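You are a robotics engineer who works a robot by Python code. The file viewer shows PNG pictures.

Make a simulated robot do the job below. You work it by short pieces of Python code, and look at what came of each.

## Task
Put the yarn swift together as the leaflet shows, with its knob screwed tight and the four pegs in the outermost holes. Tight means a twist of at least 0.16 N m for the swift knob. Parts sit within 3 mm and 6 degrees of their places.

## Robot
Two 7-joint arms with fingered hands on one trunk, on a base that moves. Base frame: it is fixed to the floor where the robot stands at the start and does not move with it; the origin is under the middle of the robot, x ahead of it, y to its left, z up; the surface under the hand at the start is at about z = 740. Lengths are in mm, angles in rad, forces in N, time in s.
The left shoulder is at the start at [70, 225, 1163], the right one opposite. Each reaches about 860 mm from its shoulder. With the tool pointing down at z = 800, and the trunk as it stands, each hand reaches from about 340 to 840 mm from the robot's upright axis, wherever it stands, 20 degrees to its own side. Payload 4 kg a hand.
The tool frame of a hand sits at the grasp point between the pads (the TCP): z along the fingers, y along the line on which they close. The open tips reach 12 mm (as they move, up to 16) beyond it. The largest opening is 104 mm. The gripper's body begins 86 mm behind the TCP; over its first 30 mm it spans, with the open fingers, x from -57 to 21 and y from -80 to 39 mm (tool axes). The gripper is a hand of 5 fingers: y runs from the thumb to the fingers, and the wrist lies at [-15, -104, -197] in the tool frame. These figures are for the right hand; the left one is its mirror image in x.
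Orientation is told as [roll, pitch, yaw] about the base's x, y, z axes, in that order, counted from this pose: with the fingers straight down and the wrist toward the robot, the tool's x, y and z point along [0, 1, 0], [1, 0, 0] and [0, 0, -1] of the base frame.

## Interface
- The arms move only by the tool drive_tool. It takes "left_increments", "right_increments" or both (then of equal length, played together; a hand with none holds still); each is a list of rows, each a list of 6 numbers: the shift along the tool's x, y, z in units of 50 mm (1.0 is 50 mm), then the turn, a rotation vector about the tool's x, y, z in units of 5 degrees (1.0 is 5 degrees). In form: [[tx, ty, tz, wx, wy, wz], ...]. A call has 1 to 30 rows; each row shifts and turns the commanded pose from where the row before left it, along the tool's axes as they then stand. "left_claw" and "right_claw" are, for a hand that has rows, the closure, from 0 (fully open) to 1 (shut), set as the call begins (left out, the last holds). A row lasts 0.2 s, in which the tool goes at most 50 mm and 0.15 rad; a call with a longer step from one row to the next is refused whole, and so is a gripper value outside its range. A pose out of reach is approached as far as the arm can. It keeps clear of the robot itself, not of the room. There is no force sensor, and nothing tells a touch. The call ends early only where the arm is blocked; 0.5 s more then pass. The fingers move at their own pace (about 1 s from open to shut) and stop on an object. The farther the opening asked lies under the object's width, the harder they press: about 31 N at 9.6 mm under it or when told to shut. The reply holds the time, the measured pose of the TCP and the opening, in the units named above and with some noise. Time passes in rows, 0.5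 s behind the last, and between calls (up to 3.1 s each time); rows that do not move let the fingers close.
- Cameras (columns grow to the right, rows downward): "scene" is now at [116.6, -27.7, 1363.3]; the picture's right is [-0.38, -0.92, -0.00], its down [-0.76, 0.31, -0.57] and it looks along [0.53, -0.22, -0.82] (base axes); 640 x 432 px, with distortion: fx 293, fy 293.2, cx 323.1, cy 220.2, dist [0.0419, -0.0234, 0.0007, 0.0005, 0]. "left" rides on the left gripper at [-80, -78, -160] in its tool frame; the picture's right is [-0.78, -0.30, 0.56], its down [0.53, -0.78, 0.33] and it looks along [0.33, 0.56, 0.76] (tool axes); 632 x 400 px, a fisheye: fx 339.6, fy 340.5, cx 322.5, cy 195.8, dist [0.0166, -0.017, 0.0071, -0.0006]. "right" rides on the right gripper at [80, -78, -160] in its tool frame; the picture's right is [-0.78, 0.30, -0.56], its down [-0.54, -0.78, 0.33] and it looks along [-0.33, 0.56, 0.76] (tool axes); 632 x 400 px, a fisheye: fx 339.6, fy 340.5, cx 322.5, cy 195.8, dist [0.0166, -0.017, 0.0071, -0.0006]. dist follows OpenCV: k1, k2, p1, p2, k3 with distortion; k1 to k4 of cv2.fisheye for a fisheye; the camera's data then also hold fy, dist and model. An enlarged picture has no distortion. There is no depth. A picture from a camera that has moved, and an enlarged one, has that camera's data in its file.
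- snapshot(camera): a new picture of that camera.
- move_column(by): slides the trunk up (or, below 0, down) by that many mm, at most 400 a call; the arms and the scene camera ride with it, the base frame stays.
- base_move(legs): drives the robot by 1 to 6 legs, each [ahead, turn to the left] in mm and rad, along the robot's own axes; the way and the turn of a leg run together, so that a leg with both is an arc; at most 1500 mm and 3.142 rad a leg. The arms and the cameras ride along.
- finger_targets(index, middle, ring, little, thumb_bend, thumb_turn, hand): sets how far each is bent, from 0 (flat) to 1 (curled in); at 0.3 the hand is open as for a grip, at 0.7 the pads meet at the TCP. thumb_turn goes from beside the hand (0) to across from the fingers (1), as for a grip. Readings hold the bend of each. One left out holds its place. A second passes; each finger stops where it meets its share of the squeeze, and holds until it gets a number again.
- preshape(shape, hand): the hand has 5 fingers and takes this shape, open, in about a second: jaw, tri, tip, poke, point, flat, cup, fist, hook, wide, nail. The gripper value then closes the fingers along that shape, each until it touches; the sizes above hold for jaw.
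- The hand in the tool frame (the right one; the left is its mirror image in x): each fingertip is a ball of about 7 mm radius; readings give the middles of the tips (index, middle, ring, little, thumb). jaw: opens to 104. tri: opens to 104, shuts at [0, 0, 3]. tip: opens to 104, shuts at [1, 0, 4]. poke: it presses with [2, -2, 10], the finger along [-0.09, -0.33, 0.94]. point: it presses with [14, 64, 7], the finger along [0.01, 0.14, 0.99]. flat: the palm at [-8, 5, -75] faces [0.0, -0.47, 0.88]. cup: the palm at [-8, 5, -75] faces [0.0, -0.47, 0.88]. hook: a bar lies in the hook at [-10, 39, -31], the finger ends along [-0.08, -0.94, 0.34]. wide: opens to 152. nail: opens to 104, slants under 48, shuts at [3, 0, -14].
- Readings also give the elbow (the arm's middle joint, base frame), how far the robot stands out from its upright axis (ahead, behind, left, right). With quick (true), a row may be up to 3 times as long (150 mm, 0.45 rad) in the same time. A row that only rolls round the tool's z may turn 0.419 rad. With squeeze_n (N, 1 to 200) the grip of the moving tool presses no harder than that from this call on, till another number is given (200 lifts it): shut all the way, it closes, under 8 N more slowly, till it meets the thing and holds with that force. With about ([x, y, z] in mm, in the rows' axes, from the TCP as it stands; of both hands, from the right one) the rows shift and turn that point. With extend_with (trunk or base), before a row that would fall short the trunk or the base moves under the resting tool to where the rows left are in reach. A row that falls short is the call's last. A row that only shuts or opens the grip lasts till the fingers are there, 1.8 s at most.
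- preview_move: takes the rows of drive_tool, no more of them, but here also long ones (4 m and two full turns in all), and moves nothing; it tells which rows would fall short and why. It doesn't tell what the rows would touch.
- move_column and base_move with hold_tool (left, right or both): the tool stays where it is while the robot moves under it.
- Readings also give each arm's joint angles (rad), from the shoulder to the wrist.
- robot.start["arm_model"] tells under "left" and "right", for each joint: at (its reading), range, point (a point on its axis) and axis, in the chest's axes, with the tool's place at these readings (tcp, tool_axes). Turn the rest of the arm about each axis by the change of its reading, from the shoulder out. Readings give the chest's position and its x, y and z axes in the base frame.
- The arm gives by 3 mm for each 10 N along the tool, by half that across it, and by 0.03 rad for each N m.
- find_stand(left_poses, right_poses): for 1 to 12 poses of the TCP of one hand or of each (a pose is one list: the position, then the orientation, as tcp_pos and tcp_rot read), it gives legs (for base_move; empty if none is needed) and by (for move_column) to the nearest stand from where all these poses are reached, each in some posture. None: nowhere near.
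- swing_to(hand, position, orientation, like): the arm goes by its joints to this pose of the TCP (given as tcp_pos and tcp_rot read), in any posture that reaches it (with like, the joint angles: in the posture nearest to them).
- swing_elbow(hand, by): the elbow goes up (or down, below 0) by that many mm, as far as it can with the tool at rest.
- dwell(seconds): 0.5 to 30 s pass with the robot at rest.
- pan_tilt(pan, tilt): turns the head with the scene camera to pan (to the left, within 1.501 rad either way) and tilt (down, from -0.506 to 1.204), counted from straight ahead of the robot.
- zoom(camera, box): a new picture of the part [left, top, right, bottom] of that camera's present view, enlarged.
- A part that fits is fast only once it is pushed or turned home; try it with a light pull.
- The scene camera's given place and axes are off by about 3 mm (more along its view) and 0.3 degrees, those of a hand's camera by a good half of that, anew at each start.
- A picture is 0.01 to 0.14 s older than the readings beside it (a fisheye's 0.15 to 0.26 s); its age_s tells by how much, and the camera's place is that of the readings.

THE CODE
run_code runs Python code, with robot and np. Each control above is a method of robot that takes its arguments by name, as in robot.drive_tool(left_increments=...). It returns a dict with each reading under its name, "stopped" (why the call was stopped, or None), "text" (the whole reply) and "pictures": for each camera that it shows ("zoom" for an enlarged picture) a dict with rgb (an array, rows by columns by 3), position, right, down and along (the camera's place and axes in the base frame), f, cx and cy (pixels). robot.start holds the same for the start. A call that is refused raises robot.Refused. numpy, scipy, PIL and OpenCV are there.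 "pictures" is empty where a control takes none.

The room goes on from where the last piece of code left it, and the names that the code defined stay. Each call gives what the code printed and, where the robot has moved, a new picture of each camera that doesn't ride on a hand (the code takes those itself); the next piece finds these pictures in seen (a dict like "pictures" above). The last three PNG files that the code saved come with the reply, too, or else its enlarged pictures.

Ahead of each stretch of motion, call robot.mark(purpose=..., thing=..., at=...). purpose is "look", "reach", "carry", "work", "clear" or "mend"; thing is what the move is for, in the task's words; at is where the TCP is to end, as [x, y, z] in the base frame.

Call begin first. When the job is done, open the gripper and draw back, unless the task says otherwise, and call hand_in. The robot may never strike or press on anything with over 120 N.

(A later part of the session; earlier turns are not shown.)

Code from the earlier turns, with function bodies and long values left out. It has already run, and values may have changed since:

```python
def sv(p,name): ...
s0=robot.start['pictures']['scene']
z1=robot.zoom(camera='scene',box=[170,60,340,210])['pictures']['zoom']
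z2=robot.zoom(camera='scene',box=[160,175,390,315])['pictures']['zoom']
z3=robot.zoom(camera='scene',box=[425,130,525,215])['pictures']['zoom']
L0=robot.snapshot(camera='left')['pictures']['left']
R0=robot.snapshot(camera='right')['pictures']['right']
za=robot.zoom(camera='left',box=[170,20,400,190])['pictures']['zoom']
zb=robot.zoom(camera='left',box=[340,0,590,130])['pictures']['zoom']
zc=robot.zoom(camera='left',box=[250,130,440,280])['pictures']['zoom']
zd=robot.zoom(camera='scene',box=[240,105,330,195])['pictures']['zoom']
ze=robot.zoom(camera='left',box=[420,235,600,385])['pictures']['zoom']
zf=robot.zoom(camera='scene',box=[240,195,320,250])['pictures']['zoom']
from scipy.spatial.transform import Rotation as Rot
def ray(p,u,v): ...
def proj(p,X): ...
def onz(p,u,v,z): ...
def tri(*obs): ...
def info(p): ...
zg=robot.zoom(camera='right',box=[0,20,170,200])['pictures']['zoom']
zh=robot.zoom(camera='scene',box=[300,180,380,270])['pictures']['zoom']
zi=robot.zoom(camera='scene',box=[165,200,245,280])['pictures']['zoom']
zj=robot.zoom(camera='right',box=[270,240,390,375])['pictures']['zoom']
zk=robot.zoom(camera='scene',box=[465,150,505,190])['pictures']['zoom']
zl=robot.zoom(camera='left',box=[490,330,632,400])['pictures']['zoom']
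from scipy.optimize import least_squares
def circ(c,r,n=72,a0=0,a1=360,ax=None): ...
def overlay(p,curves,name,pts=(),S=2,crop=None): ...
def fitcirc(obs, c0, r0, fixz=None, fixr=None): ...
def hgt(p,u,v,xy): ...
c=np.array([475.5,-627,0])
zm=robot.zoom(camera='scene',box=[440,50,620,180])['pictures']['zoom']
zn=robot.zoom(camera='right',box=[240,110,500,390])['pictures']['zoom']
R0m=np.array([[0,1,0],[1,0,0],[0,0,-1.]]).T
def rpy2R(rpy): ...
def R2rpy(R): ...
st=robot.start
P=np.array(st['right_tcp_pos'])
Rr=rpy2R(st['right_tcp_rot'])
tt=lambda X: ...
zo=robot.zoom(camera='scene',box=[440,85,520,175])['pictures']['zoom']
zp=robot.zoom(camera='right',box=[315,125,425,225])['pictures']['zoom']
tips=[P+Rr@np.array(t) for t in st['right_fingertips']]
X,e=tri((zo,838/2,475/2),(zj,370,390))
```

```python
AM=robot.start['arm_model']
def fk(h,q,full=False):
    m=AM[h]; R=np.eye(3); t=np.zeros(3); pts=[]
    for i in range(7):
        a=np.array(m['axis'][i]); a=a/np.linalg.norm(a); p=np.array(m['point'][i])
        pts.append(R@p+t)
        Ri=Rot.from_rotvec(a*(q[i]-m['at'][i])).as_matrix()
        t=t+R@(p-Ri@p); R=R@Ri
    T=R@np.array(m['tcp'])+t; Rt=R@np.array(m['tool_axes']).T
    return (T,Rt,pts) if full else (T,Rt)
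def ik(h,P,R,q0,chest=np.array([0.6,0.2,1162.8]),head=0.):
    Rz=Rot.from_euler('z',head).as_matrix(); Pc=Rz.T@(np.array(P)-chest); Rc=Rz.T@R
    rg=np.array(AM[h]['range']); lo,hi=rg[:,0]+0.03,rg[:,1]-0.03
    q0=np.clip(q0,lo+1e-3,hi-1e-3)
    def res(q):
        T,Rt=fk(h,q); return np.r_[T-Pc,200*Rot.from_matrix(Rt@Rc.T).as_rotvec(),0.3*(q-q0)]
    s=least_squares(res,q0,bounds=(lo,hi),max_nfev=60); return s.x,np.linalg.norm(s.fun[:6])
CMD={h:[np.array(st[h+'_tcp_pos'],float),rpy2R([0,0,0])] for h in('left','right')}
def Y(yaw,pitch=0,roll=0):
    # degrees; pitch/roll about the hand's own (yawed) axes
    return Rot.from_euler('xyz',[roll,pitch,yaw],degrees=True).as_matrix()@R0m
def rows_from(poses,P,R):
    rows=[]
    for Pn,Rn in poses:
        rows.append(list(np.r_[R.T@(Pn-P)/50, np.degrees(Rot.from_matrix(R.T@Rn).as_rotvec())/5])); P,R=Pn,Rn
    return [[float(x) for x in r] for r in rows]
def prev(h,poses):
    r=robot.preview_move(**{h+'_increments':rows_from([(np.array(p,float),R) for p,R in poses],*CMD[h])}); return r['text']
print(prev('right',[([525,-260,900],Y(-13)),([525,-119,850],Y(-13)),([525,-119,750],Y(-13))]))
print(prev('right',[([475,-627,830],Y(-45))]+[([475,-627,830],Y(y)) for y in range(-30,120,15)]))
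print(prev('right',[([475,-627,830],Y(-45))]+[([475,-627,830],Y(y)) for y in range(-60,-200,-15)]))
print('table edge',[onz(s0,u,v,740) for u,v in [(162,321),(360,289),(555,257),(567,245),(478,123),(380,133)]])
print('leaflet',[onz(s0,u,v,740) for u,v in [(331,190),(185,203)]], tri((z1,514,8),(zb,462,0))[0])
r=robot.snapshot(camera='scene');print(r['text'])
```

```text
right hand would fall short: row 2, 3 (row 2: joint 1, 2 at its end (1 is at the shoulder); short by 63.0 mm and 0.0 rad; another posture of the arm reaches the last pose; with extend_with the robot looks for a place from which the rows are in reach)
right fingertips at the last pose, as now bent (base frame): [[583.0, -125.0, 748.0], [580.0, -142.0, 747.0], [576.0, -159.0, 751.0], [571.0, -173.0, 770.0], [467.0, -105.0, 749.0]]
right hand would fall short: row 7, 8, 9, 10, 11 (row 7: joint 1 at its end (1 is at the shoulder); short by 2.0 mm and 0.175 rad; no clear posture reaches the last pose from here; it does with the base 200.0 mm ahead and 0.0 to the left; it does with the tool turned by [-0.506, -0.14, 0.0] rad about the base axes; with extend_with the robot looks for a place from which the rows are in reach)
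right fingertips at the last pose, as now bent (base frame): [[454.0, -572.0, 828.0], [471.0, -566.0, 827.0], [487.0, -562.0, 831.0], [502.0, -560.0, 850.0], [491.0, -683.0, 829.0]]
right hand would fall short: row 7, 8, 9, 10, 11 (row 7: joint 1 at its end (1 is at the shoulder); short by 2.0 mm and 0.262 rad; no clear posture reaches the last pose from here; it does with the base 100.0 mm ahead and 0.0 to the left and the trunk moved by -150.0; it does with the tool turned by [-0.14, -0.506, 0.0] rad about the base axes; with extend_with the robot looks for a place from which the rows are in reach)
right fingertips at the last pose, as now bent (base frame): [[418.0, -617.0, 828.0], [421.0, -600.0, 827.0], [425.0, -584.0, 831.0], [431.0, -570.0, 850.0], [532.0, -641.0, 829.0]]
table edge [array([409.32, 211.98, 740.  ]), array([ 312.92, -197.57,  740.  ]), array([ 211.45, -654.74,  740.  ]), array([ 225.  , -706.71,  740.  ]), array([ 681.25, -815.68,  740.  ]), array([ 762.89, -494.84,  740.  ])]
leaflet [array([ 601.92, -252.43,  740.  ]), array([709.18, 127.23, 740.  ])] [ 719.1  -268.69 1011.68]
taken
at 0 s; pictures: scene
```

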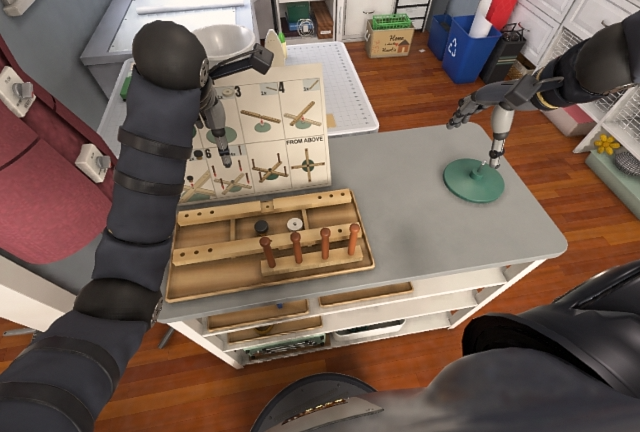

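```python
rng=np.random.default_rng(0)
def sols(h,P,R,n=30,chest=np.array([0.6,0.2,1162.8]),head=0.):
    rg=np.array(AM[h]['range']); out=[]
    for i in range(n):
        q,e=ik(h,P,R,rng.uniform(rg[:,0],rg[:,1]),chest,head)
        if e<1.5:
            el=Rot.from_euler('z',head).apply(fk(h,q,True)[2][3])+chest
            out.append((min((q-rg[:,0]).min(),(rg[:,1]-q).min()),q,el))
    return sorted(out,key=lambda s:-s[0])
for nm,P_,R_ in [('washer',[525,-119,750],Y(-13)),('arm1',[586,-100,765],Y(-13)),('sp0',[475,-627,820],Y(0)),('sp-90',[475,-627,820],Y(-90)),('sp-45',[475,-627,820],Y(-45)),('peg1',[432,-34,860],Y(-13)),('peg4',[391,-211,860],Y(-13))]:
    print(nm)
    for m,q,el in sols('right',P_,R_)[:5]: print('  ',round(m,2),q,el.round())
```

```text
washer
   0.54 [ 0.67  0.53 -1.12  1.81  0.2  -1.47  1.31] [ 259. -376.  937.]
   0.51 [ 0.39  0.34 -0.74  1.81 -0.01 -1.5   0.98] [ 205. -323.  877.]
   0.48 [ 1.42  0.51 -2.09  1.81  0.57 -1.2   1.97] [ 363. -369. 1109.]
   0.3 [ 0.15 -0.1  -0.27  1.81 -0.35 -1.4   0.45] [ 138. -187.  841.]
   0.22 [ 1.26  0.56 -1.88  1.81 -2.64  1.28 -1.32] [ 344. -385. 1070.]
arm1
   0.64 [ 1.37  0.44 -1.93  1.59  0.65 -1.16  1.76] [ 369. -349. 1096.]
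   0.64 [ 0.94  0.46 -1.33  1.59  0.38 -1.37  1.38] [ 319. -355.  988.]
   0.63 [ 0.91  0.46 -1.29  1.59  0.36 -1.38  1.36] [ 315. -353.  981.]
   0.62 [ 0.89  0.45 -1.26  1.59  0.34 -1.39  1.34] [ 312. -351.  976.]
   0.58 [ 0.75  0.4  -1.06  1.59  0.23 -1.43  1.19] [ 290. -336.  942.]
sp0
   1.07 [-0.08  1.38 -0.12  1.3   1.67 -0.71 -0.38] [  85. -548. 1095.]
   0.87 [ 0.04  0.97  0.35  1.3   1.15 -1.14 -0.47] [  96. -500.  982.]
   0.77 [ 0.1   0.87  0.44  1.3   1.04 -1.23 -0.52] [ 110. -483.  961.]
   0.67 [ 0.19  0.77  0.55  1.3   0.9  -1.34 -0.6 ] [ 130. -461.  940.]
   0.55 [ 0.31  0.64  0.69  1.3   0.71 -1.46 -0.71] [ 163. -431.  922.]
sp-90
   0.57 [ 1.14  1.31 -1.48  1.42 -2.29  1.37 -1.27] [ 168. -538. 1121.]
   0.56 [ 1.54  1.29 -2.    1.42 -2.18  1.28 -1.2 ] [ 180. -536. 1152.]
   0.51 [ 0.63  1.23 -0.78  1.42  0.67 -1.5   1.74] [ 154. -531. 1072.]
   0.47 [ 0.77  0.07  0.99  1.42 -0.92 -1.32  0.49] [ 307. -265.  935.]
   0.46 [ 0.8   0.05  1.03  1.42 -0.96 -1.29  0.47] [ 313. -260.  941.]
sp-45
   0.98 [ 0.98  1.51 -1.39  1.53  0.89 -0.8   1.2 ] [ 107. -553. 1143.]
   0.98 [ 0.02  1.39 -0.27  1.53  0.82 -0.92  1.06] [  91. -548. 1099.]
   0.88 [-0.05  1.1   0.12  1.53  0.65 -1.13  0.79] [  83. -519. 1014.]
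   0.79 [ 1.34  1.5  -1.78  1.53  0.89 -0.78  1.22] [ 110. -553. 1149.]
   0.65 [ 0.15  0.67  0.46  1.53  0.33 -1.35  0.36] [ 125. -437.  916.]
peg1
   0.37 [ 1.78  0.22 -2.14  2.14  0.91 -1.42  2.31] [ 391. -282. 1221.]
   0.37 [ 1.72  0.26 -2.08  2.14  0.88 -1.48  2.26] [ 392. -293. 1200.]
   0.37 [ 1.8   0.21 -2.16  2.14 -2.22  1.4  -0.81] [ 391. -278. 1227.]
   0.31 [ 1.45  0.37 -1.82  2.14 -2.4   1.7  -1.08] [ 382. -325. 1119.]
   0.25 [ 1.35  0.38 -1.74  2.14 -2.46  1.76 -1.15] [ 376. -330. 1093.]
peg4
at 0 s; pictures: none, as the robot has not moved
```

```python
print('switch',tri((s0,100,163),(L0,55,243)))
print('leaflet TL',tri((L0,169,114),(s0,150,80)))
for P_,yw in [([540,220,1000],-45),([540,220,1000],-60),([520,250,1000],-30),([560,200,1000],-60),([520,280,1000],0)]:
    q,e=ik('left',P_,Y(yw),np.array(st['left_joint angles'])); T,Rt,pts=fk('left',q,True)
    print(P_,yw,q,round(e,1),(pts[3]+[0,0,1163]).round(),(pts[5]+[0,0,1163]).round())
    print(prev('left',[(P_,Y(yw))]))
zq=robot.zoom(camera='scene',box=[0,0,260,340])['pictures']['zoom']
```

```text
switch (array([ 619.53,  160.4 , 1060.49]), array([58.24, 58.24]))
leaflet TL (array([ 779.85,   74.75, 1034.95]), array([2.72, 2.72]))
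[540, 220, 1000] -45 [ 0.74  0.34 -0.02  1.86  0.86 -1.98 -0.33] 0.0 [295. 334. 947.] [ 476.  304. 1198.]
every row is in reach
left fingertips at the last pose, as now bent (base frame): [[577.0, 174.0, 997.0], [590.0, 186.0, 996.0], [603.0, 197.0, 1000.0], [611.0, 210.0, 1019.0], [499.0, 261.0, 998.0]]
[540, 220, 1000] -60 [ 0.79  0.38 -0.06  1.75  1.04 -1.98 -0.52] 0.0 [301. 348. 961.] [ 500.  318. 1198.]
every row is in reach
left fingertips at the last pose, as now bent (base frame): [[564.0, 166.0, 997.0], [580.0, 174.0, 996.0], [595.0, 182.0, 1000.0], [606.0, 192.0, 1019.0], [511.0, 271.0, 998.0]]
[520, 250, 1000] -30 [ 0.66  0.41  0.01  2.    0.79 -1.98 -0.11] 0.0 [272. 357. 937.] [ 436.  315. 1198.]
every row is in reach
left fingertips at the last pose, as now bent (base frame): [[568.0, 215.0, 997.0], [577.0, 230.0, 996.0], [586.0, 244.0, 1000.0], [591.0, 258.0, 1019.0], [469.0, 279.0, 998.0]]
[560, 200, 1000] -60 [ 0.83  0.3  -0.07  1.68  0.95 -1.98 -0.55] 0.0 [316. 322. 965.] [ 520.  298. 1198.]
every row is in reach
left fingertips at the last pose, as now bent (base frame): [[584.0, 146.0, 997.0], [600.0, 154.0, 996.0], [615.0, 162.0, 1000.0], [626.0, 172.0, 1019.0], [531.0, 251.0, 998.0]]
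[520, 280, 1000] 0 [ 0.65  0.52 -0.1   2.1   0.57 -1.98  0.36] 0.0 [259. 388. 946.] [ 415.  295. 1198.]
every row is in reach
left fingertips at the last pose, as now bent (base frame): [[579.0, 273.0, 997.0], [580.0, 290.0, 996.0], [580.0, 307.0, 1000.0], [577.0, 322.0, 1019.0], [462.0, 279.0, 998.0]]
at 0 s; pictures: scene, 035_zoom.png
```

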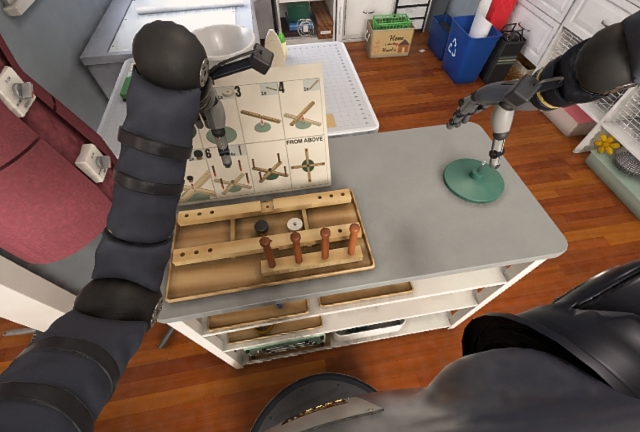

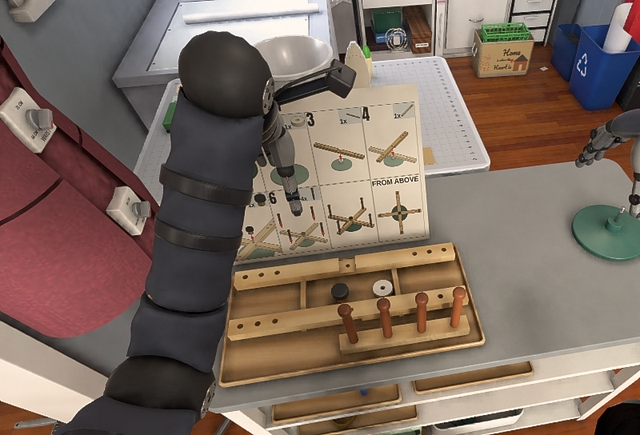

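```python
print('switch upper',tri((s0,22,92),(L0,55,243)))
print('curtain floor',[onz(s0,u,v,0).round() for u,v in [(50,263),(0,255),(100,240)]])
for u,v in [(0,262),(75,295),(40,335),(0,320)]:
    print([onz(s0,u,v,z).round() for z in (0,400,740,900)])
zq=robot.zoom(camera='scene',box=[0,200,160,400])['pictures']['zoom']
```

```text
switch upper (array([ 722.47,  256.85, 1080.94]), array([1.29, 1.29]))
curtain floor [array([1277.,  989.,    0.]), array([1428., 1235.,    0.]), array([1327.,  759.,    0.])]
[array([1381., 1227.,    0.]), array([1010.,  859.,  400.]), array([695., 546., 740.]), array([546., 399., 900.])]
[array([1042.,  863.,    0.]), array([771., 601., 400.]), array([540., 379., 740.]), array([431., 275., 900.])]
[array([900., 995.,   0.]), array([670., 695., 400.]), array([475., 440., 740.]), array([383., 320., 900.])]
[array([1044., 1174.,    0.]), array([772., 821., 400.]), array([540., 522., 740.]), array([432., 381., 900.])]
at 0 s; pictures: 037_zoom.png
```

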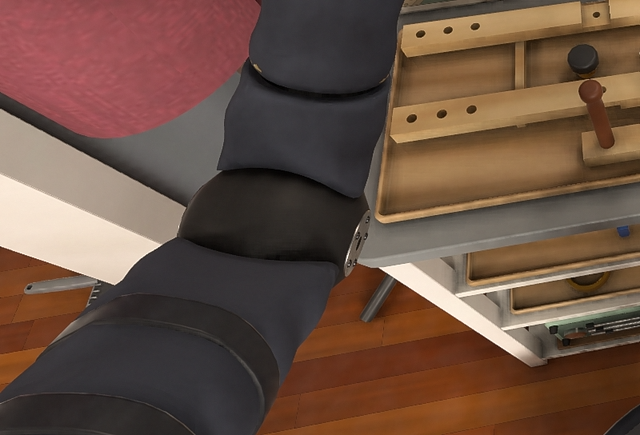

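```python
from scipy.spatial.transform import Slerp
LOG=[]
def plan(h,wps,step=40,rstep=0.12,blend=25,ease=True,start=None):
    P0,R0_=start if start is not None else CMD[h]
    Ps=[np.array(P0,float)]+[np.array(w[0],float) for w in wps]; Rs=[R0_]+[w[1] for w in wps]
    rr=Rot.from_matrix(np.array(Rs))
    # cost (rows) per segment
    c=[max(np.linalg.norm(Ps[i+1]-Ps[i])/(wps[i][2] if len(wps[i])>2 else step),(rr[i].inv()*rr[i+1]).magnitude()/rstep,1e-3) for i in range(len(wps))]
    s=np.r_[0,np.cumsum(c)]; sl=Slerp(s,rr); T=s[-1]
    n=int(np.ceil(T+(1.0 if ease and T>1.5 else 0)-1e-6)); n=max(n,1)
    w=np.ones(n)
    if ease and n>2: w[0]=w[-1]=0.5
    u=np.cumsum(w)/w.sum()*T
    Pa=np.array(Ps); f=lambda t:np.array([np.interp(t,s,Pa[:,k]) for k in range(3)])
    out=[]
    for t in u:
        d=min(blend/25*0.9,t,T-t); ts=np.clip(np.linspace(t-d,t+d,7),0,T)
        out.append((np.mean([f(x) for x in ts],0),sl(min(t,T)).as_matrix()))
    return out
def rep(r,h='right'):
    P=np.array(r[h+'_tcp_pos']);R=rpy2R(r[h+'_tcp_rot'])
    print('t',r['t'],'stop',r['stopped'],'| pos',P,'rpy',np.degrees(r[h+'_tcp_rot']),'| err',P-CMD[h][0],np.degrees(Rot.from_matrix(R@CMD[h][1].T).as_rotvec()),'| open',r[h+'_opening'])
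    print('   q',r[h+'_joint angles'],'elbow',r[h+'_elbow'],'chest',r['chest position'])
    print('   tips',r[h+'_fingertips'])
def run(h,poses,claw=None,quiet=False,**kw):
    global last
    rows=rows_from(poses,*CMD[h]); a={h+'_increments':rows}
    if claw is not None: a[h+'_claw']=float(claw)
    r=robot.drive_tool(**a,**kw); CMD[h]=[poses[-1][0].copy(),poses[-1][1].copy()]; last=r; LOG.append(r)
    if not quiet: rep(r,h)
    if r['stopped']: print('STOPPED',r['text'])
    return r
def pv(h,poses):
    return robot.preview_move(**{h+'_increments':rows_from(poses,*CMD[h])})['text']
def go(h,wps,claw=None,check=True,sq=None,**k):
    poses=plan(h,wps,**k)
    if check:
        t=pv(h,poses)
        if not t.startswith('every row'): print('PREVIEW',t); raise RuntimeError('preview')
    return run(h,poses,claw,**({'squeeze_n':sq} if sq else {}))
robot.mark(purpose='clear',thing='tray of swift parts',at=[470,210,960])
r=go('left',[([470,210,960],Y(-60))])
print(r['text'])
L1=robot.snapshot(camera='left')['pictures']['left'];sv(L1,'o1.png')
```

```text
t 2.5 stop None | pos [469.9 208.  961.5] rpy [  0.11  -0.23 -59.82] | err [-0.1 -2.   1.5] [-0.14 -0.21  0.18] | open 103.8
   q [0.581, 0.7, -0.222, 2.039, 1.285, -1.681, -0.312] elbow [228.0, 434.4, 961.4] chest [0.7, 0.2, 1163.3]
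   tips [[-6.1, 58.0, 3.5], [10.6, 59.3, 4.4], [27.7, 60.4, -0.1], [42.8, 56.8, -18.4], [0.0, -59.2, 2.2]]
t: 2.5
left_tcp_pos: [469.9, 208.0, 961.5]
left_tcp_rot: [0.002, -0.004, -1.044]
left_opening: 103.8
left_shape: jaw
left_bend: [0.3, 0.3, 0.3, 0.3, 0.3, 0.97]
left_fingertips: [[-6.1, 58.0, 3.5], [10.6, 59.3, 4.4], [27.7, 60.4, -0.1], [42.8, 56.8, -18.4], [0.0, -59.2, 2.2]]
left_joint angles: [0.581, 0.7, -0.222, 2.039, 1.285, -1.681, -0.312]
left_elbow: [228.0, 434.4, 961.4]
right_tcp_pos: [413.2, -450.0, 990.0]
right_tcp_rot: [0.001, -0.001, -0.001]
right_opening: 103.8
right_shape: jaw
right_bend: [0.3, 0.3, 0.3, 0.3, 0.3, 0.97]
right_fingertips: [[5.8, 58.6, 2.8], [-11.1, 58.7, 4.2], [-28.5, 58.7, 0.3], [-42.9, 57.0, -18.7], [0.1, -58.9, 1.6]]
right_joint angles: [-0.115, 2.552, -0.628, 2.154, 0.874, 0.105, 1.438]
right_elbow: [116.7, -416.9, 1426.1]
left joints allow a turn about the tool's z of: [2.967, -2.793]
trunk travel left (down, up): [-658.0, 282.0]
robot x, y, heading: [-4.2, 1.7, -0.001]
stands out: [547.0, 270.0, 512.0, 512.0]
chest position: [0.7, 0.2, 1163.3]
chest axes: [[1.0, 0.0, -0.0003], [0.0, 1.0, 0.0002], [0.0003, -0.0002, 1.0]]
head pan, tilt: [-0.393, 0.965]
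at 2 s; pictures: scene, o1.png
```

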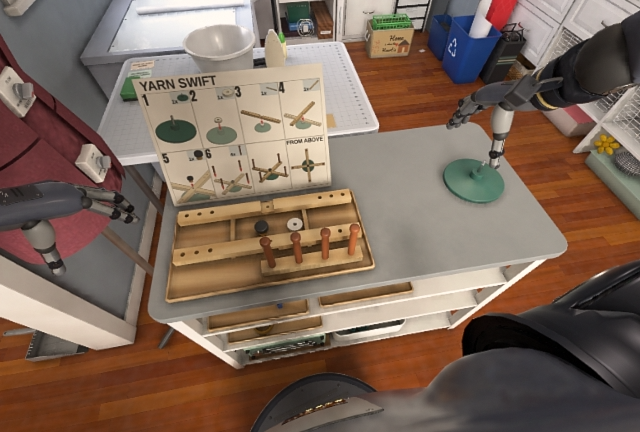

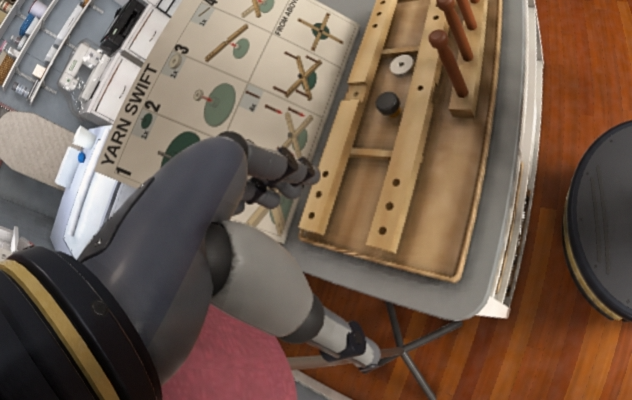

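```python
la=robot.zoom(camera='left',box=[345,35,445,135])['pictures']['zoom']
lb=robot.zoom(camera='scene',box=[132,62,262,212])['pictures']['zoom']
lc=robot.zoom(camera='left',box=[400,0,520,125])['pictures']['zoom']
```

```text
at 2 s; pictures: 042_zoom.png, 043_zoom.png, 044_zoom.png
```

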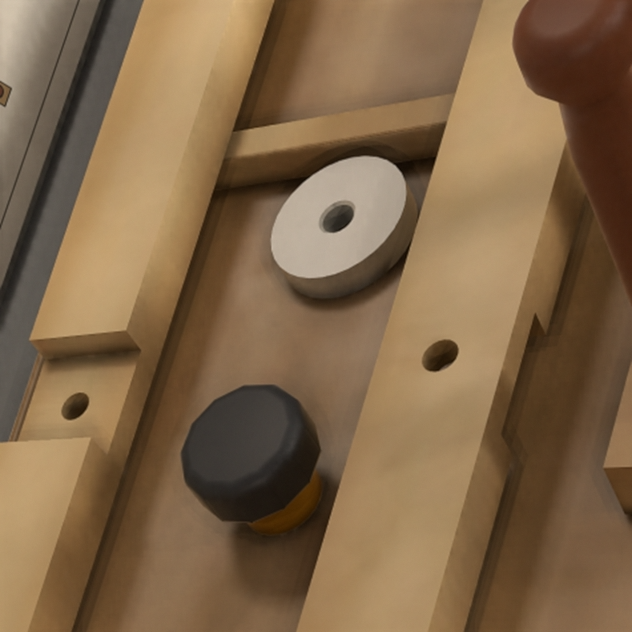

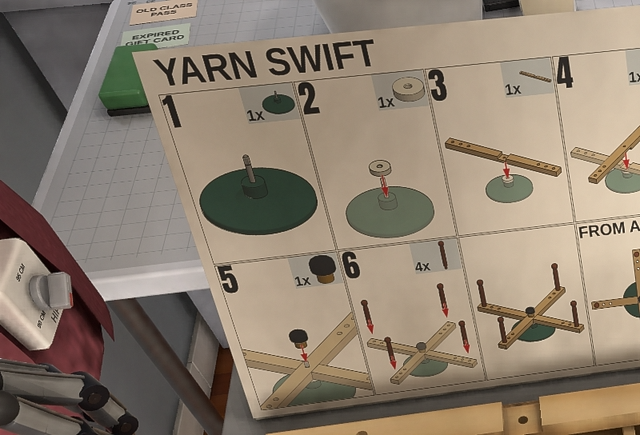

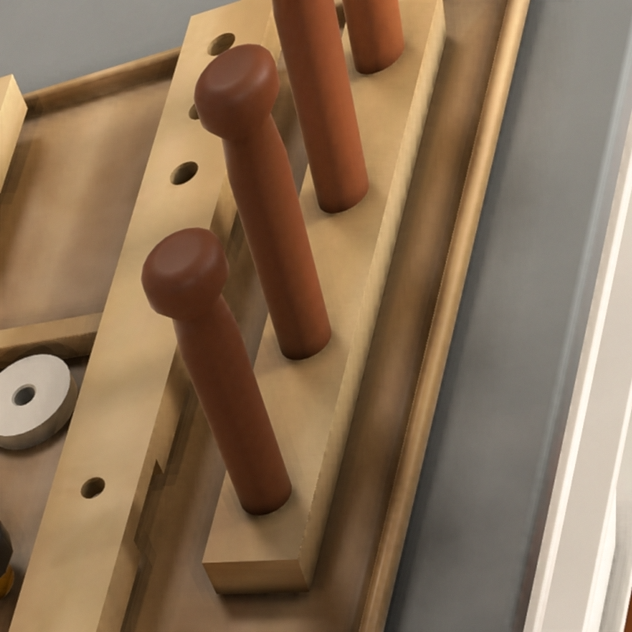

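```python
print(seen['scene']['position'],seen['scene']['along'],s0['along'])
def camof(p):
    if 'cam' in p: return p['cam']
    raise KeyError
for p in (s0,z1,z2,z3,zd,zf,zh,zi,zk,zm,zo,lb): p['cam']='scene'
for p in (L0,za,zb,zc,ze,zl,L1,la,lc): p['cam']='left'
for p in (R0,zg,zj,zn,zp): p['cam']='right'
def Rc(p):
    M=np.array([p['right'],p['down'],p['along']]).T; U,_,V=np.linalg.svd(M); return U@V
MNT={c:np.zeros(6) for c in('scene','left','right')}
def cor(p,m=None,extra=None):
    m=MNT[p['cam']] if m is None else m
    if extra is not None: m=m+extra
    R=Rc(p); q=dict(p); q['position']=np.array(p['position'])+R@m[:3]; R2=R@Rot.from_rotvec(m[3:]/1000).as_matrix()
    q['right'],q['down'],q['along']=R2.T; return q
def key(p): return (p['cam'],)+tuple(np.round(p['position'],1))
OBS={
'washer':[(ze,321,238),(zf,436,229),(zg,276,300),(la,337,216)],
'a1c':[(ze,131,148),(zf,220,93),(zg,282,171),(la,75,406)],
'a2c':[(ze,217,387),(zf,244,364),(zg,14,206),(la,440,355)],
'a1r3':[(ze,459,62),(zh,221,83),(zg,472,334)],
'a1r2':[(ze,553,39),(zh,277,76),(zg,512,370)],
'a1r1':[(zh,332,68),(zg,550,404)],
'a2r3':[(zl,431,182),(zg,279,418),(lc,184,172)],
'a2r2':[(zl,549,172),(zh,319,244),(zg,332,460)],
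'a2r1':[(zg,382,500),(lc,221,44)],
'thumb':[(zk,403,48),(zj,116,462)],
'hc':[(z2,278,262),(zl,12,321),(lc,203,562)],
'n1':[(zf,163,45),(ze,87,124),(la,-20,446)][:2],
'n2':[(zf,265,30),(ze,151,105),(la,31,341),(zg,331,175)],
'n3':[(zf,271,92),(ze,176,168),(la,127,331),(zg,272,190)],
}
def BA(OBS,verbose=True,pn=(0.35,0.9)):
    names=list(OBS); keys=sorted({key(o[0]) for n in names for o in OBS[n]})
    X0=np.array([tri(*OBS[n])[0] for n in names]); cams=['scene','left','right']
    sig={'scene':np.array([2,2,3.5,4,4,4]),'left':np.array([1.2,1.2,2,2.3,2.3,2.3]),'right':np.array([1.2,1.2,2,2.3,2.3,2.3])}
    loc={n:[(key(p),p['cam'],np.array(p['position']),Rc(p),Rc(p).T@ray(p,u,v)[1]) for p,u,v in OBS[n]] for n in names}
    def res(x,det=False):
        m={c:x[6*i:6*i+6] for i,c in enumerate(cams)}; e={k:x[18+6*i:24+6*i] for i,k in enumerate(keys)}
        X=x[18+6*len(keys):].reshape(-1,3); out=[m[c]/sig[c] for c in cams]+[e[k]/(np.r_[[pn[0]]*3,[pn[1]]*3]*(0.5 if k[0]=='scene' else 1)) for k in keys]; D={}
        Rk={k:Rot.from_rotvec((m[k[0]]+e[k])[3:]/1000).as_matrix() for k in keys}
        for n,Xi in zip(names,X):
            D[n]=[]
            for k,c,o,R,d in loc[n]:
                mm=m[c]+e[k]; v=Rk[k].T@(R.T@(Xi-o)-mm[:3]); rr=np.cross(v,d); s=0.1+0.0005*np.linalg.norm(v)
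                out.append(rr/s); D[n].append(np.linalg.norm(rr))
        return (m,e,X,D) if det else np.concatenate(out)
    s=least_squares(res,np.r_[np.zeros(18+6*len(keys)),X0.ravel()],loss='soft_l1',f_scale=2)
    m,e,X,D=res(s.x,True); MNT.update(m)
    if verbose:
        for c in cams: print(c,m[c])
        for n,Xi in zip(names,X): print(n,Xi,np.array(D[n]))
    return dict(zip(names,X)),e
PT,EK=BA(OBS)
lac=cor(la,extra=EK[key(la)]); W=PT['washer']
overlay(lac,[circ(W,19.3),circ(W-[0,0,10],19.3),circ(W,4.5),circ([538.5,-39.3,771],17),circ([538.5,-39.3,742],12)],'o1.png')
```

```text
[ 116.7  -27.7 1363.8] [ 0.53 -0.22 -0.82] [ 0.53 -0.22 -0.82]
scene [ 0.09 -0.14  2.58  0.07  0.07 -0.68]
left [ 0.7  -0.06 -0.66  0.11  1.51  0.98]
right [ 0.8  -0.68  0.96  0.21  1.42  2.34]
washer [ 524.07 -119.65  753.59] [0.31 0.25 0.2  0.32]
a1c [592.42 -71.08 765.92] [0.33 0.27 0.52 0.15]
a2c [486.61 -48.31 774.6 ] [0.08 0.62 0.19 0.09]
a1r3 [ 563.49 -202.92  775.05] [0.1  0.05 0.12]
a1r2 [ 557.04 -232.47  774.6 ] [0.01 0.11 0.06]
a1r1 [ 550.6  -261.75  774.89] [0.07 0.03]
a2r3 [ 457.27 -179.88  775.  ] [0.13 0.09 0.21]
a2r2 [ 450.92 -209.2   774.85] [0.09 0.16 0.08]
a2r1 [ 444.36 -238.47  774.61] [0.11 0.19]
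thumb [ 359.25 -441.4  1009.47] [0.03 0.01]
hc [451.55 -14.34 764.28] [0.53 0.22 0.16]
n1 [610.96 -58.92 774.59] [0.03 0.01]
n2 [604.55 -90.92 774.57] [0.27 0.32 0.34 0.43]
n3 [573.23 -84.21 774.23] [5.16 0.22 0.25 0.67]
at 2 s; pictures: o1.png
```

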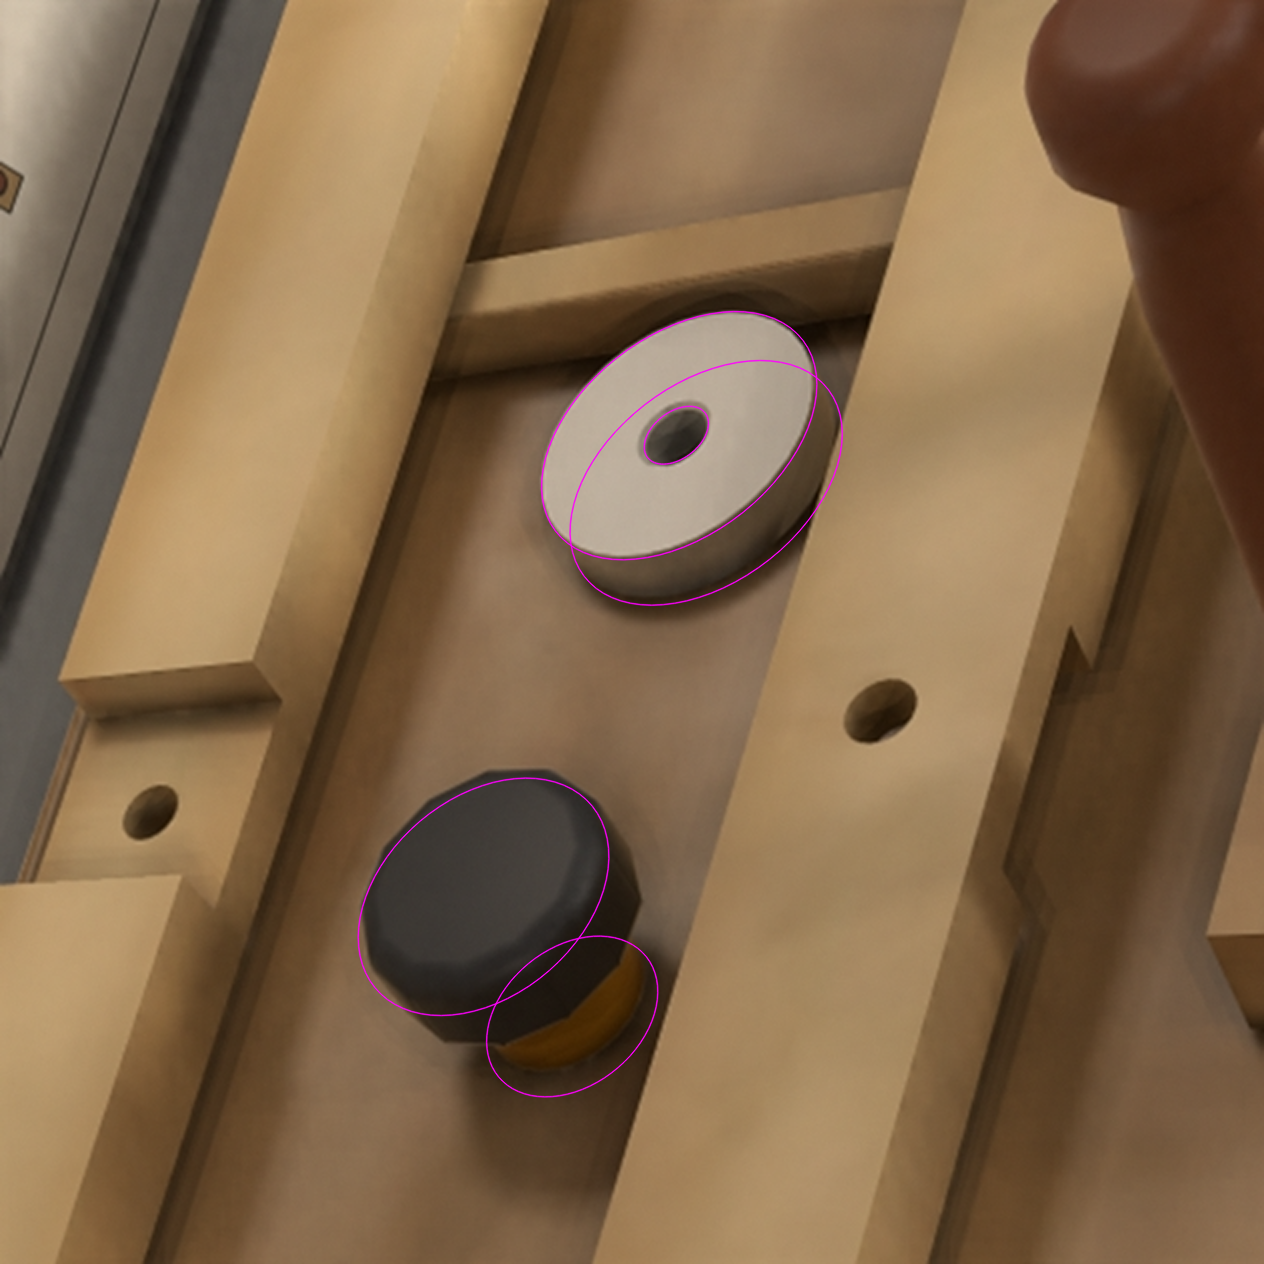

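```python
del OBS['n3'][0]
qr=np.array(last['right_joint angles'])
Rw=Y(-37.5,5)
for P_ in ([524,-120,755],[530,-125,900]):
    for q0 in ([0.67,0.53,-1.12,1.81,0.2,-1.47,1.31],[1.0,0.7,-1.5,1.81,0.4,-1.4,1.6],[0.5,0.4,-0.8,1.81,0.1,-1.47,1.2]):
        q,e=ik('right',P_,Rw,np.array(q0));print(P_,q,round(e,1),(fk('right',q,True)[2][3]+[0,0,1163]).round())
q,e=ik('right',[530,-125,900],Rw,np.array([1.0,0.7,-1.5,1.81,0.4,-1.4,1.6]))
for s in np.linspace(0,1,11):
    T,Rt,pts=fk('right',qr+(q-qr)*s,True);print(round(s,1),(T+[0,0,1163]).round(),np.degrees(R2rpy(Rt)).round(),(pts[3]+[0,0,1163]).round())
```

```text
[524, -120, 755] [ 0.66  0.39 -1.03  1.71  0.19 -1.76  1.56] 0.0 [ 270. -333.  924.]
[524, -120, 755] [ 0.96  0.48 -1.42  1.71  0.49 -1.66  1.85] 0.0 [ 319. -361.  993.]
[524, -120, 755] [ 0.52  0.28 -0.82  1.71  0.01 -1.78  1.38] 0.0 [ 241. -303.  891.]
[530, -125, 900] [ 1.08  0.49 -1.16  1.88  0.62 -1.98  1.7 ] 0.0 [ 338. -363. 1029.]
[530, -125, 900] [ 1.19  0.52 -1.29  1.88  0.72 -1.91  1.79] 0.0 [ 346. -373. 1058.]
[530, -125, 900] [ 1.08  0.49 -1.16  1.88  0.62 -1.98  1.7 ] 0.0 [ 338. -363. 1029.]
0.0 [ 413. -449.  990.] [0. 0. 0.] [ 117. -418. 1427.]
0.1 [ 414. -488.  972.] [  3.  -3. -12.] [  82. -469. 1386.]
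0.2 [ 415. -508.  940.] [  7.  -4. -23.] [  60. -509. 1331.]
0.3 [ 422. -506.  901.] [ 10.  -1. -32.] [  54. -538. 1269.]
0.4 [ 435. -482.  862.] [ 13.   3. -38.] [  66. -553. 1205.]
0.5 [ 455. -439.  831.] [ 14.   7. -42.] [  94. -554. 1145.]
0.6 [ 478. -382.  814.] [ 13.  11. -43.] [ 136. -542. 1096.]
0.7 [ 501. -316.  813.] [ 11.  13. -43.] [ 188. -516. 1060.]
0.8 [ 518. -249.  828.] [  8.  13. -42.] [ 245. -478. 1042.]
0.9 [ 528. -184.  858.] [  4.  10. -40.] [ 299. -430. 1042.]
1.0 [ 529. -125.  900.] [  0.   5. -37.] [ 346. -373. 1058.]
at 2 s; pictures: none, as the robot has not moved
```

```python
Ppre=np.array([530,-125,915.])
q,e=ik('right',Ppre,Rw,np.array([1.2,0.55,-1.35,1.85,0.7,-1.85,1.8]));print(q,e)
robot.mark(purpose='reach',thing='washer',at=[524,-120,755])
r=robot.preshape(shape='tip',hand='right');print(r['right_fingertips'],r['right_opening'],r['right_bend'])
r=robot.swing_to(hand='right',position=Ppre.tolist(),orientation=R2rpy(Rw).tolist(),like=q.tolist())
CMD['right']=[Ppre.copy(),Rw.copy()];last=r;rep(r)
def snap(c):
    p=robot.snapshot(camera=c)['pictures'][c];p['cam']=c;return p
def zoom(c,box):
    p=robot.zoom(camera=c,box=[int(round(b)) for b in box])['pictures']['zoom'];p['cam']=c;return p
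def zat(c,X,half,full=None):
    f=full if full is not None else snap(c); u,v=proj(cor(f),X); H,Wd=f['rgb'].shape[:2]
    hv=half*(0.68 if c=='scene' else 1)
    u=np.clip(u,half,Wd-half);v=np.clip(v,hv,H-hv)
    return zoom(c,[u-half,v-hv,u+half,v+hv])
R1=snap('right');sv(R1,'o1.png');L2=snap('left');sv(L2,'o2.png')
```

```text
[ 1.24  0.53 -1.3   1.89  0.77 -1.92  1.81] 5.578582114465234e-05
[[1.5, 57.6, 2.8], [-9.0, -4.5, -41.7], [-24.6, -8.4, -50.2], [-36.3, -10.1, -54.5], [0.1, -58.9, 1.6]] 103.2 [0.31, 0.9, 0.92, 0.92, 0.3, 0.97]
t 7.8 stop None | pos [ 530.3 -126.   915.9] rpy [  0.11   4.87 -37.59] | err [ 0.3 -1.   0.9] [ 0.01 -0.17 -0.1 ] | open 104.1
   q [1.267, 0.531, -1.339, 1.883, 0.794, -1.901, 1.827] elbow [352.1, -372.9, 1075.8] chest [0.6, 0.3, 1162.6]
   tips [[-0.9, 58.6, 1.8], [-9.3, -4.3, -46.9], [-24.3, -7.4, -54.8], [-36.4, -7.5, -62.0], [0.2, -60.1, 1.9]]
at 8 s; pictures: scene, o1.png, o2.png
```

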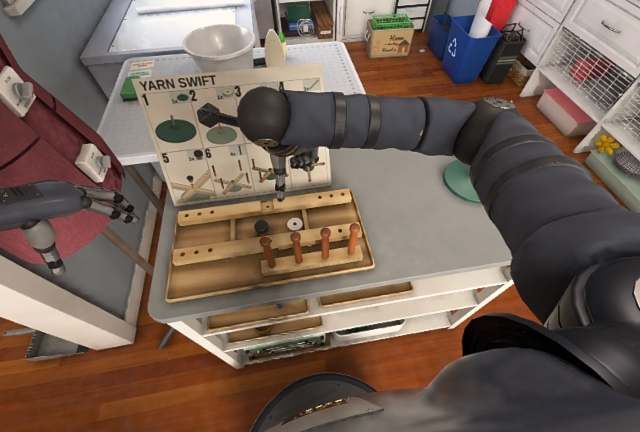

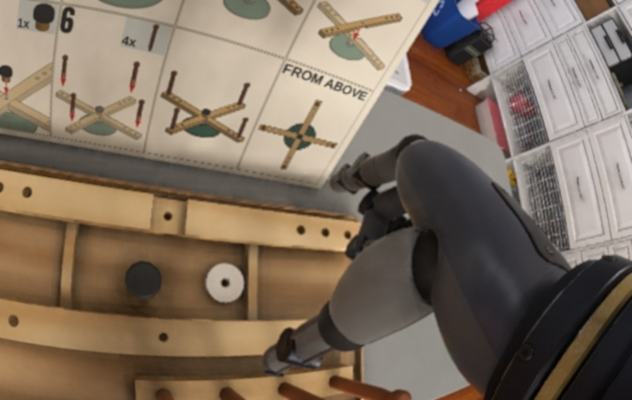

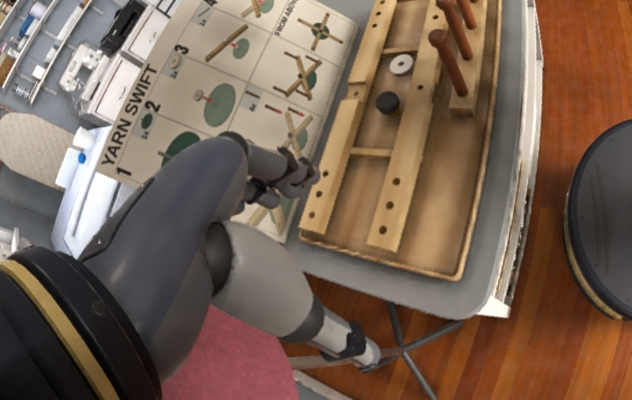

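```python
ra=zoom('right',[120,195,275,350]);rb=zoom('right',[270,180,380,290]);rc=zoom('right',[0,170,170,340])
for p in (ra,rb,rc):
    print({n:proj(cor(p),X).round(1).tolist() for n,X in PT.items() if np.all(np.abs(proj(cor(p),X)-316)<316)})
```

```text
{'washer': [468.2, 308.5], 'a1c': [268.4, 93.2], 'a2c': [220.7, 530.1], 'n1': [214.5, 22.7], 'n2': [345.3, 36.9], 'n3': [334.0, 150.3]}
{'a1r3': [186.4, 283.9], 'a1r2': [321.1, 297.7], 'a1r1': [445.8, 309.7]}
{'a1c': [631.2, 184.5], 'a2c': [604.3, 431.3], 'hc': [513.8, 551.8], 'n1': [600.8, 144.8]}
at 8 s; pictures: 050_zoom.png, 051_zoom.png, 052_zoom.png
```

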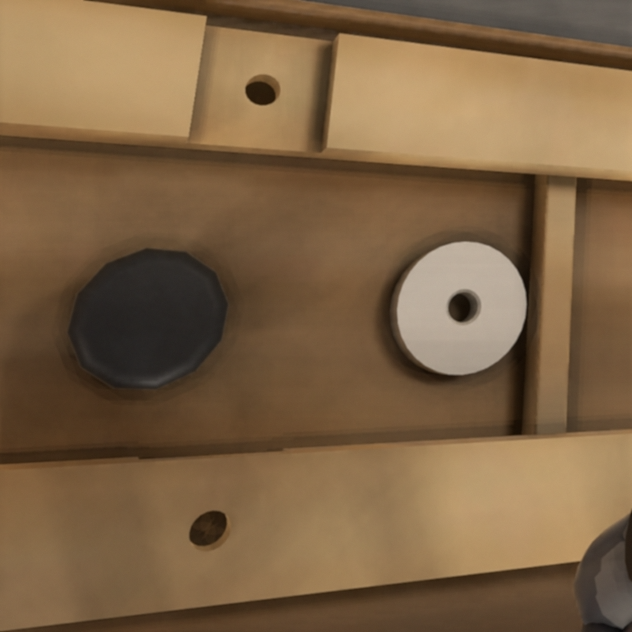

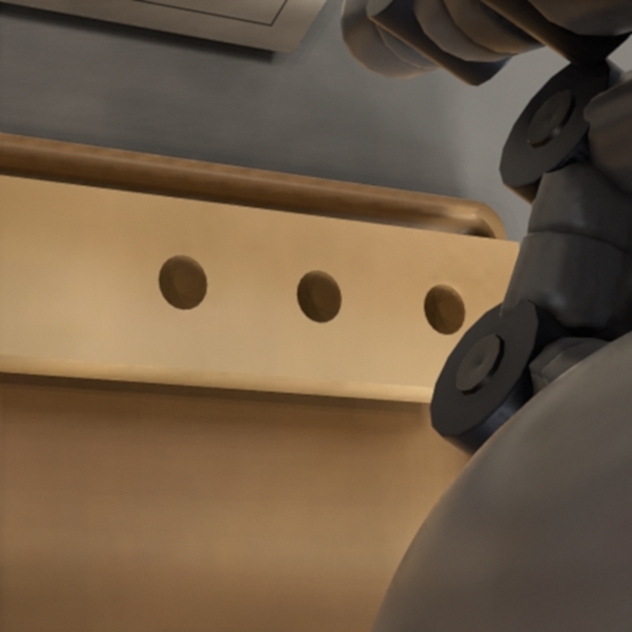

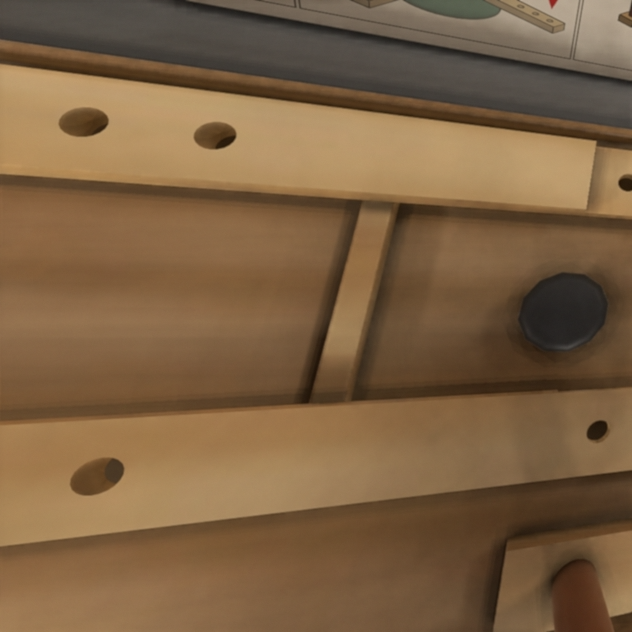

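```python
OBS['washer'].append((ra,464,306));OBS['a1c'].append((ra,262.5,89.5));OBS['a2c'].append((ra,208.5,530));OBS['n1'].append((ra,207,17));OBS['n2'].append((ra,338,33));OBS['n3'].append((ra,327,147))
OBS['a1r3'].append((rb,183,282));OBS['a1r2'].append((rb,319,296));OBS['a1r1'].append((rb,445,309))
OBS['a1l2']=[(rc,84,122),(zi,288,75)];OBS['a1l3']=[(rc,215,135),(zi,356,66)];OBS['a2l3']=[(rc,97,476),(zi,346,272)];OBS['hc'].append((rc,508,541))
PT,EK=BA(OBS)
W=PT['washer']
tipc=np.array([0,0,3.5])
Pg=np.array([W[0],W[1],W[2]-9+7.5])-Rw@tipc;print('grasp',Pg)
r=go('right',[(Pg+[0,0,36],Rw)],claw=0.56,step=35)
R2=snap('right');rd=zat('right',Pg+[0,0,18],85,R2);ld=zat('left',Pg+[0,0,50],62);sd=zat('scene',Pg+[0,0,25],50)
```

```text
scene [ 0.19 -0.51  1.3  -0.5   0.25 -1.38]
left [ 0.53  0.4  -0.1   0.77  2.41  0.75]
right [ 2.48 -0.06  2.38  1.09 -1.3   0.11]
washer [ 524.29 -119.94  752.74] [0.42 0.1  0.24 0.17 0.32]
a1c [592.71 -71.13 765.06] [0.19 0.09 0.33 0.13 0.11]
a2c [486.66 -48.08 773.74] [0.38 0.7  0.07 0.27 0.49]
a1r3 [ 563.58 -203.35  774.67] [0.28 0.25 0.16 0.23]
a1r2 [ 557.14 -232.96  774.26] [0.28 0.17 0.14 0.24]
a1r1 [ 550.55 -262.42  774.79] [0.33 0.11 0.09]
a2r3 [ 457.46 -180.19  773.83] [0.04 0.07 0.14]
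a2r2 [ 451.12 -209.65  773.83] [0.26 0.35 0.19]
a2r1 [ 444.68 -239.05  773.35] [0.15 0.26]
thumb [ 360.07 -443.12 1008.98] [0.18 0.04]
hc [452.47 -14.48 762.26] [0.82 0.89 0.53 2.01]
n1 [611.66 -58.87 773.39] [0.17 0.22 0.14]
n2 [604.96 -90.84 773.59] [0.38 0.53 0.37 0.51 0.22]
n3 [573.5  -84.26 772.87] [0.19 0.43 0.52 0.06]
a1l2 [627.83  90.39 774.6 ] [0.04 0.14]
a1l3 [621.81  61.24 773.94] [0.09 0.32]
a2l3 [515.42  84.11 774.49] [0.04 0.13]
grasp [ 524.53 -120.13  754.73]
t 9.2 stop None | pos [ 524.3 -120.5  789.4] rpy [  0.11   4.87 -37.53] | err [-0.23 -0.37 -1.33] [ 0.01 -0.17 -0.04] | open 45.0
   q [1.112, 0.51, -1.522, 1.775, 0.618, -1.679, 1.925] elbow [337.7, -368.3, 1034.1] chest [0.5, 0.4, 1162.6]
   tips [[0.2, 25.9, 3.9], [-7.9, -4.1, -46.9], [-25.1, -7.0, -55.9], [-36.4, -7.5, -62.0], [-0.5, -32.2, 3.0]]
at 9 s; pictures: scene, 056_zoom.png, 058_zoom.png, 060_zoom.png
```

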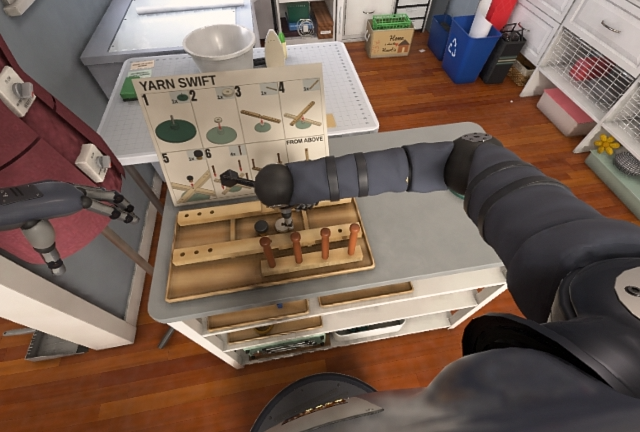

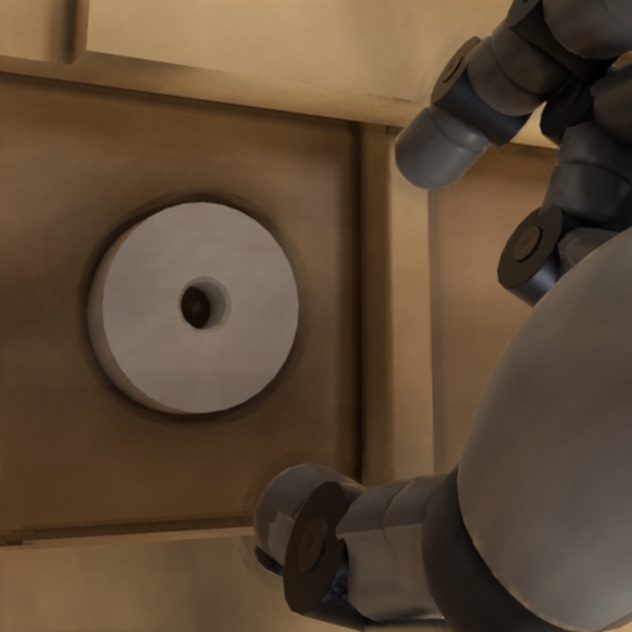

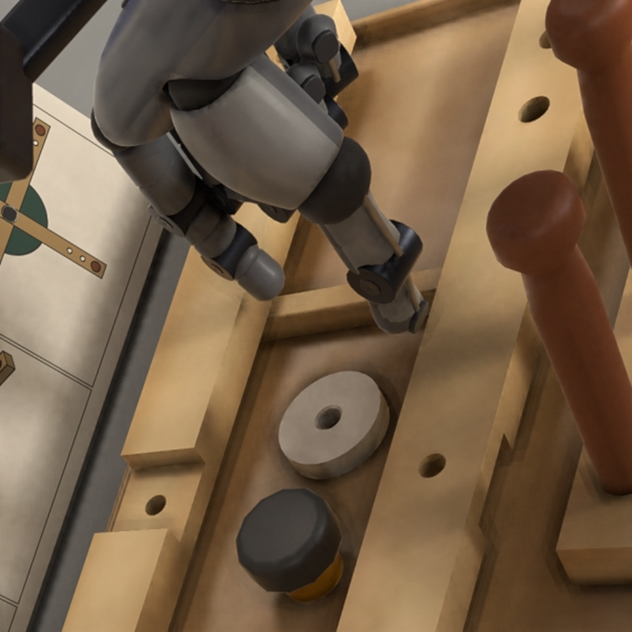

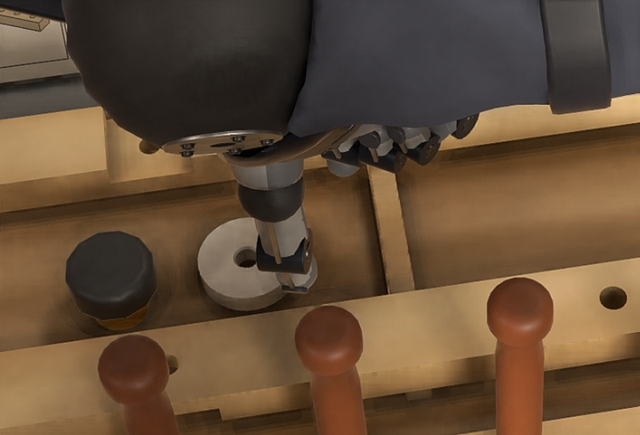

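```python
print(last['text'])
print(tri((cor(rd),205,303),(cor(ld),328,417),(cor(sd),247,257)))
print('a1c',tri((cor(ld),156,505),(cor(sd),149,145))); print('a2c',tri((cor(ld),432,465),(cor(sd),169,364)))
for n in('a1c','a2c','a2r3','a2r2'): print(n,proj(cor(ld),PT[n]),proj(cor(sd),PT[n]))
sv(R2,'o1.png')
se=zoom('scene',[160,175,390,315]);sv(se,'o2.png')
re_=zoom('right',[60,120,330,390]);sv(re_,'o3.png')
```

```text
t: 9.2
left_tcp_pos: [469.9, 208.4, 961.3]
left_tcp_rot: [0.002, -0.004, -1.043]
left_opening: 103.8
left_shape: jaw
left_bend: [0.3, 0.3, 0.3, 0.3, 0.3, 0.97]
left_fingertips: [[-6.1, 58.0, 3.5], [10.6, 59.3, 4.4], [27.7, 60.4, -0.1], [42.8, 56.8, -18.4], [0.0, -59.2, 2.2]]
left_joint angles: [0.585, 0.698, -0.223, 2.039, 1.285, -1.682, -0.311]
left_elbow: [228.6, 430.2, 960.7]
right_tcp_pos: [524.3, -120.5, 789.4]
right_tcp_rot: [0.002, 0.085, -0.655]
right_opening: 45.0
right_shape: tip
right_bend: [0.55, 0.93, 0.95, 0.96, 0.51, 1.0]
right_fingertips: [[0.2, 25.9, 3.9], [-7.9, -4.1, -46.9], [-25.1, -7.0, -55.9], [-36.4, -7.5, -62.0], [-0.5, -32.2, 3.0]]
right_joint angles: [1.112, 0.51, -1.522, 1.775, 0.618, -1.679, 1.925]
right_elbow: [337.7, -368.3, 1034.1]
right joints allow a turn about the tool's z of: [1.396, -1.571]
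trunk travel left (down, up): [-658.0, 282.0]
robot x, y, heading: [-4.2, 1.7, -0.001]
stands out: [572.0, 270.0, 513.0, 430.0]
chest position: [0.5, 0.4, 1162.6]
chest axes: [[1.0, 0.0, -0.0001], [0.0, 1.0, 0.0], [0.0001, 0.0, 1.0]]
head pan, tilt: [-0.393, 0.965]
(array([527.52, -93.95, 763.38]), array([6.51, 3.53, 3.33]))
a1c (array([591.38, -70.77, 766.01]), array([0.51, 0.51]))
a2c (array([486.1 , -48.77, 774.1 ]), array([0.25, 0.25]))
a1c [152.82 506.17] [149.51 144.97]
a2c [429.74 467.73] [166.91 364.57]
a2r3 [532.12 111.06] [533.33 310.06]
a2r2 [552.9   37.19] [612.93 297.87]
at 9 s; pictures: o1.png, o2.png, o3.png
```

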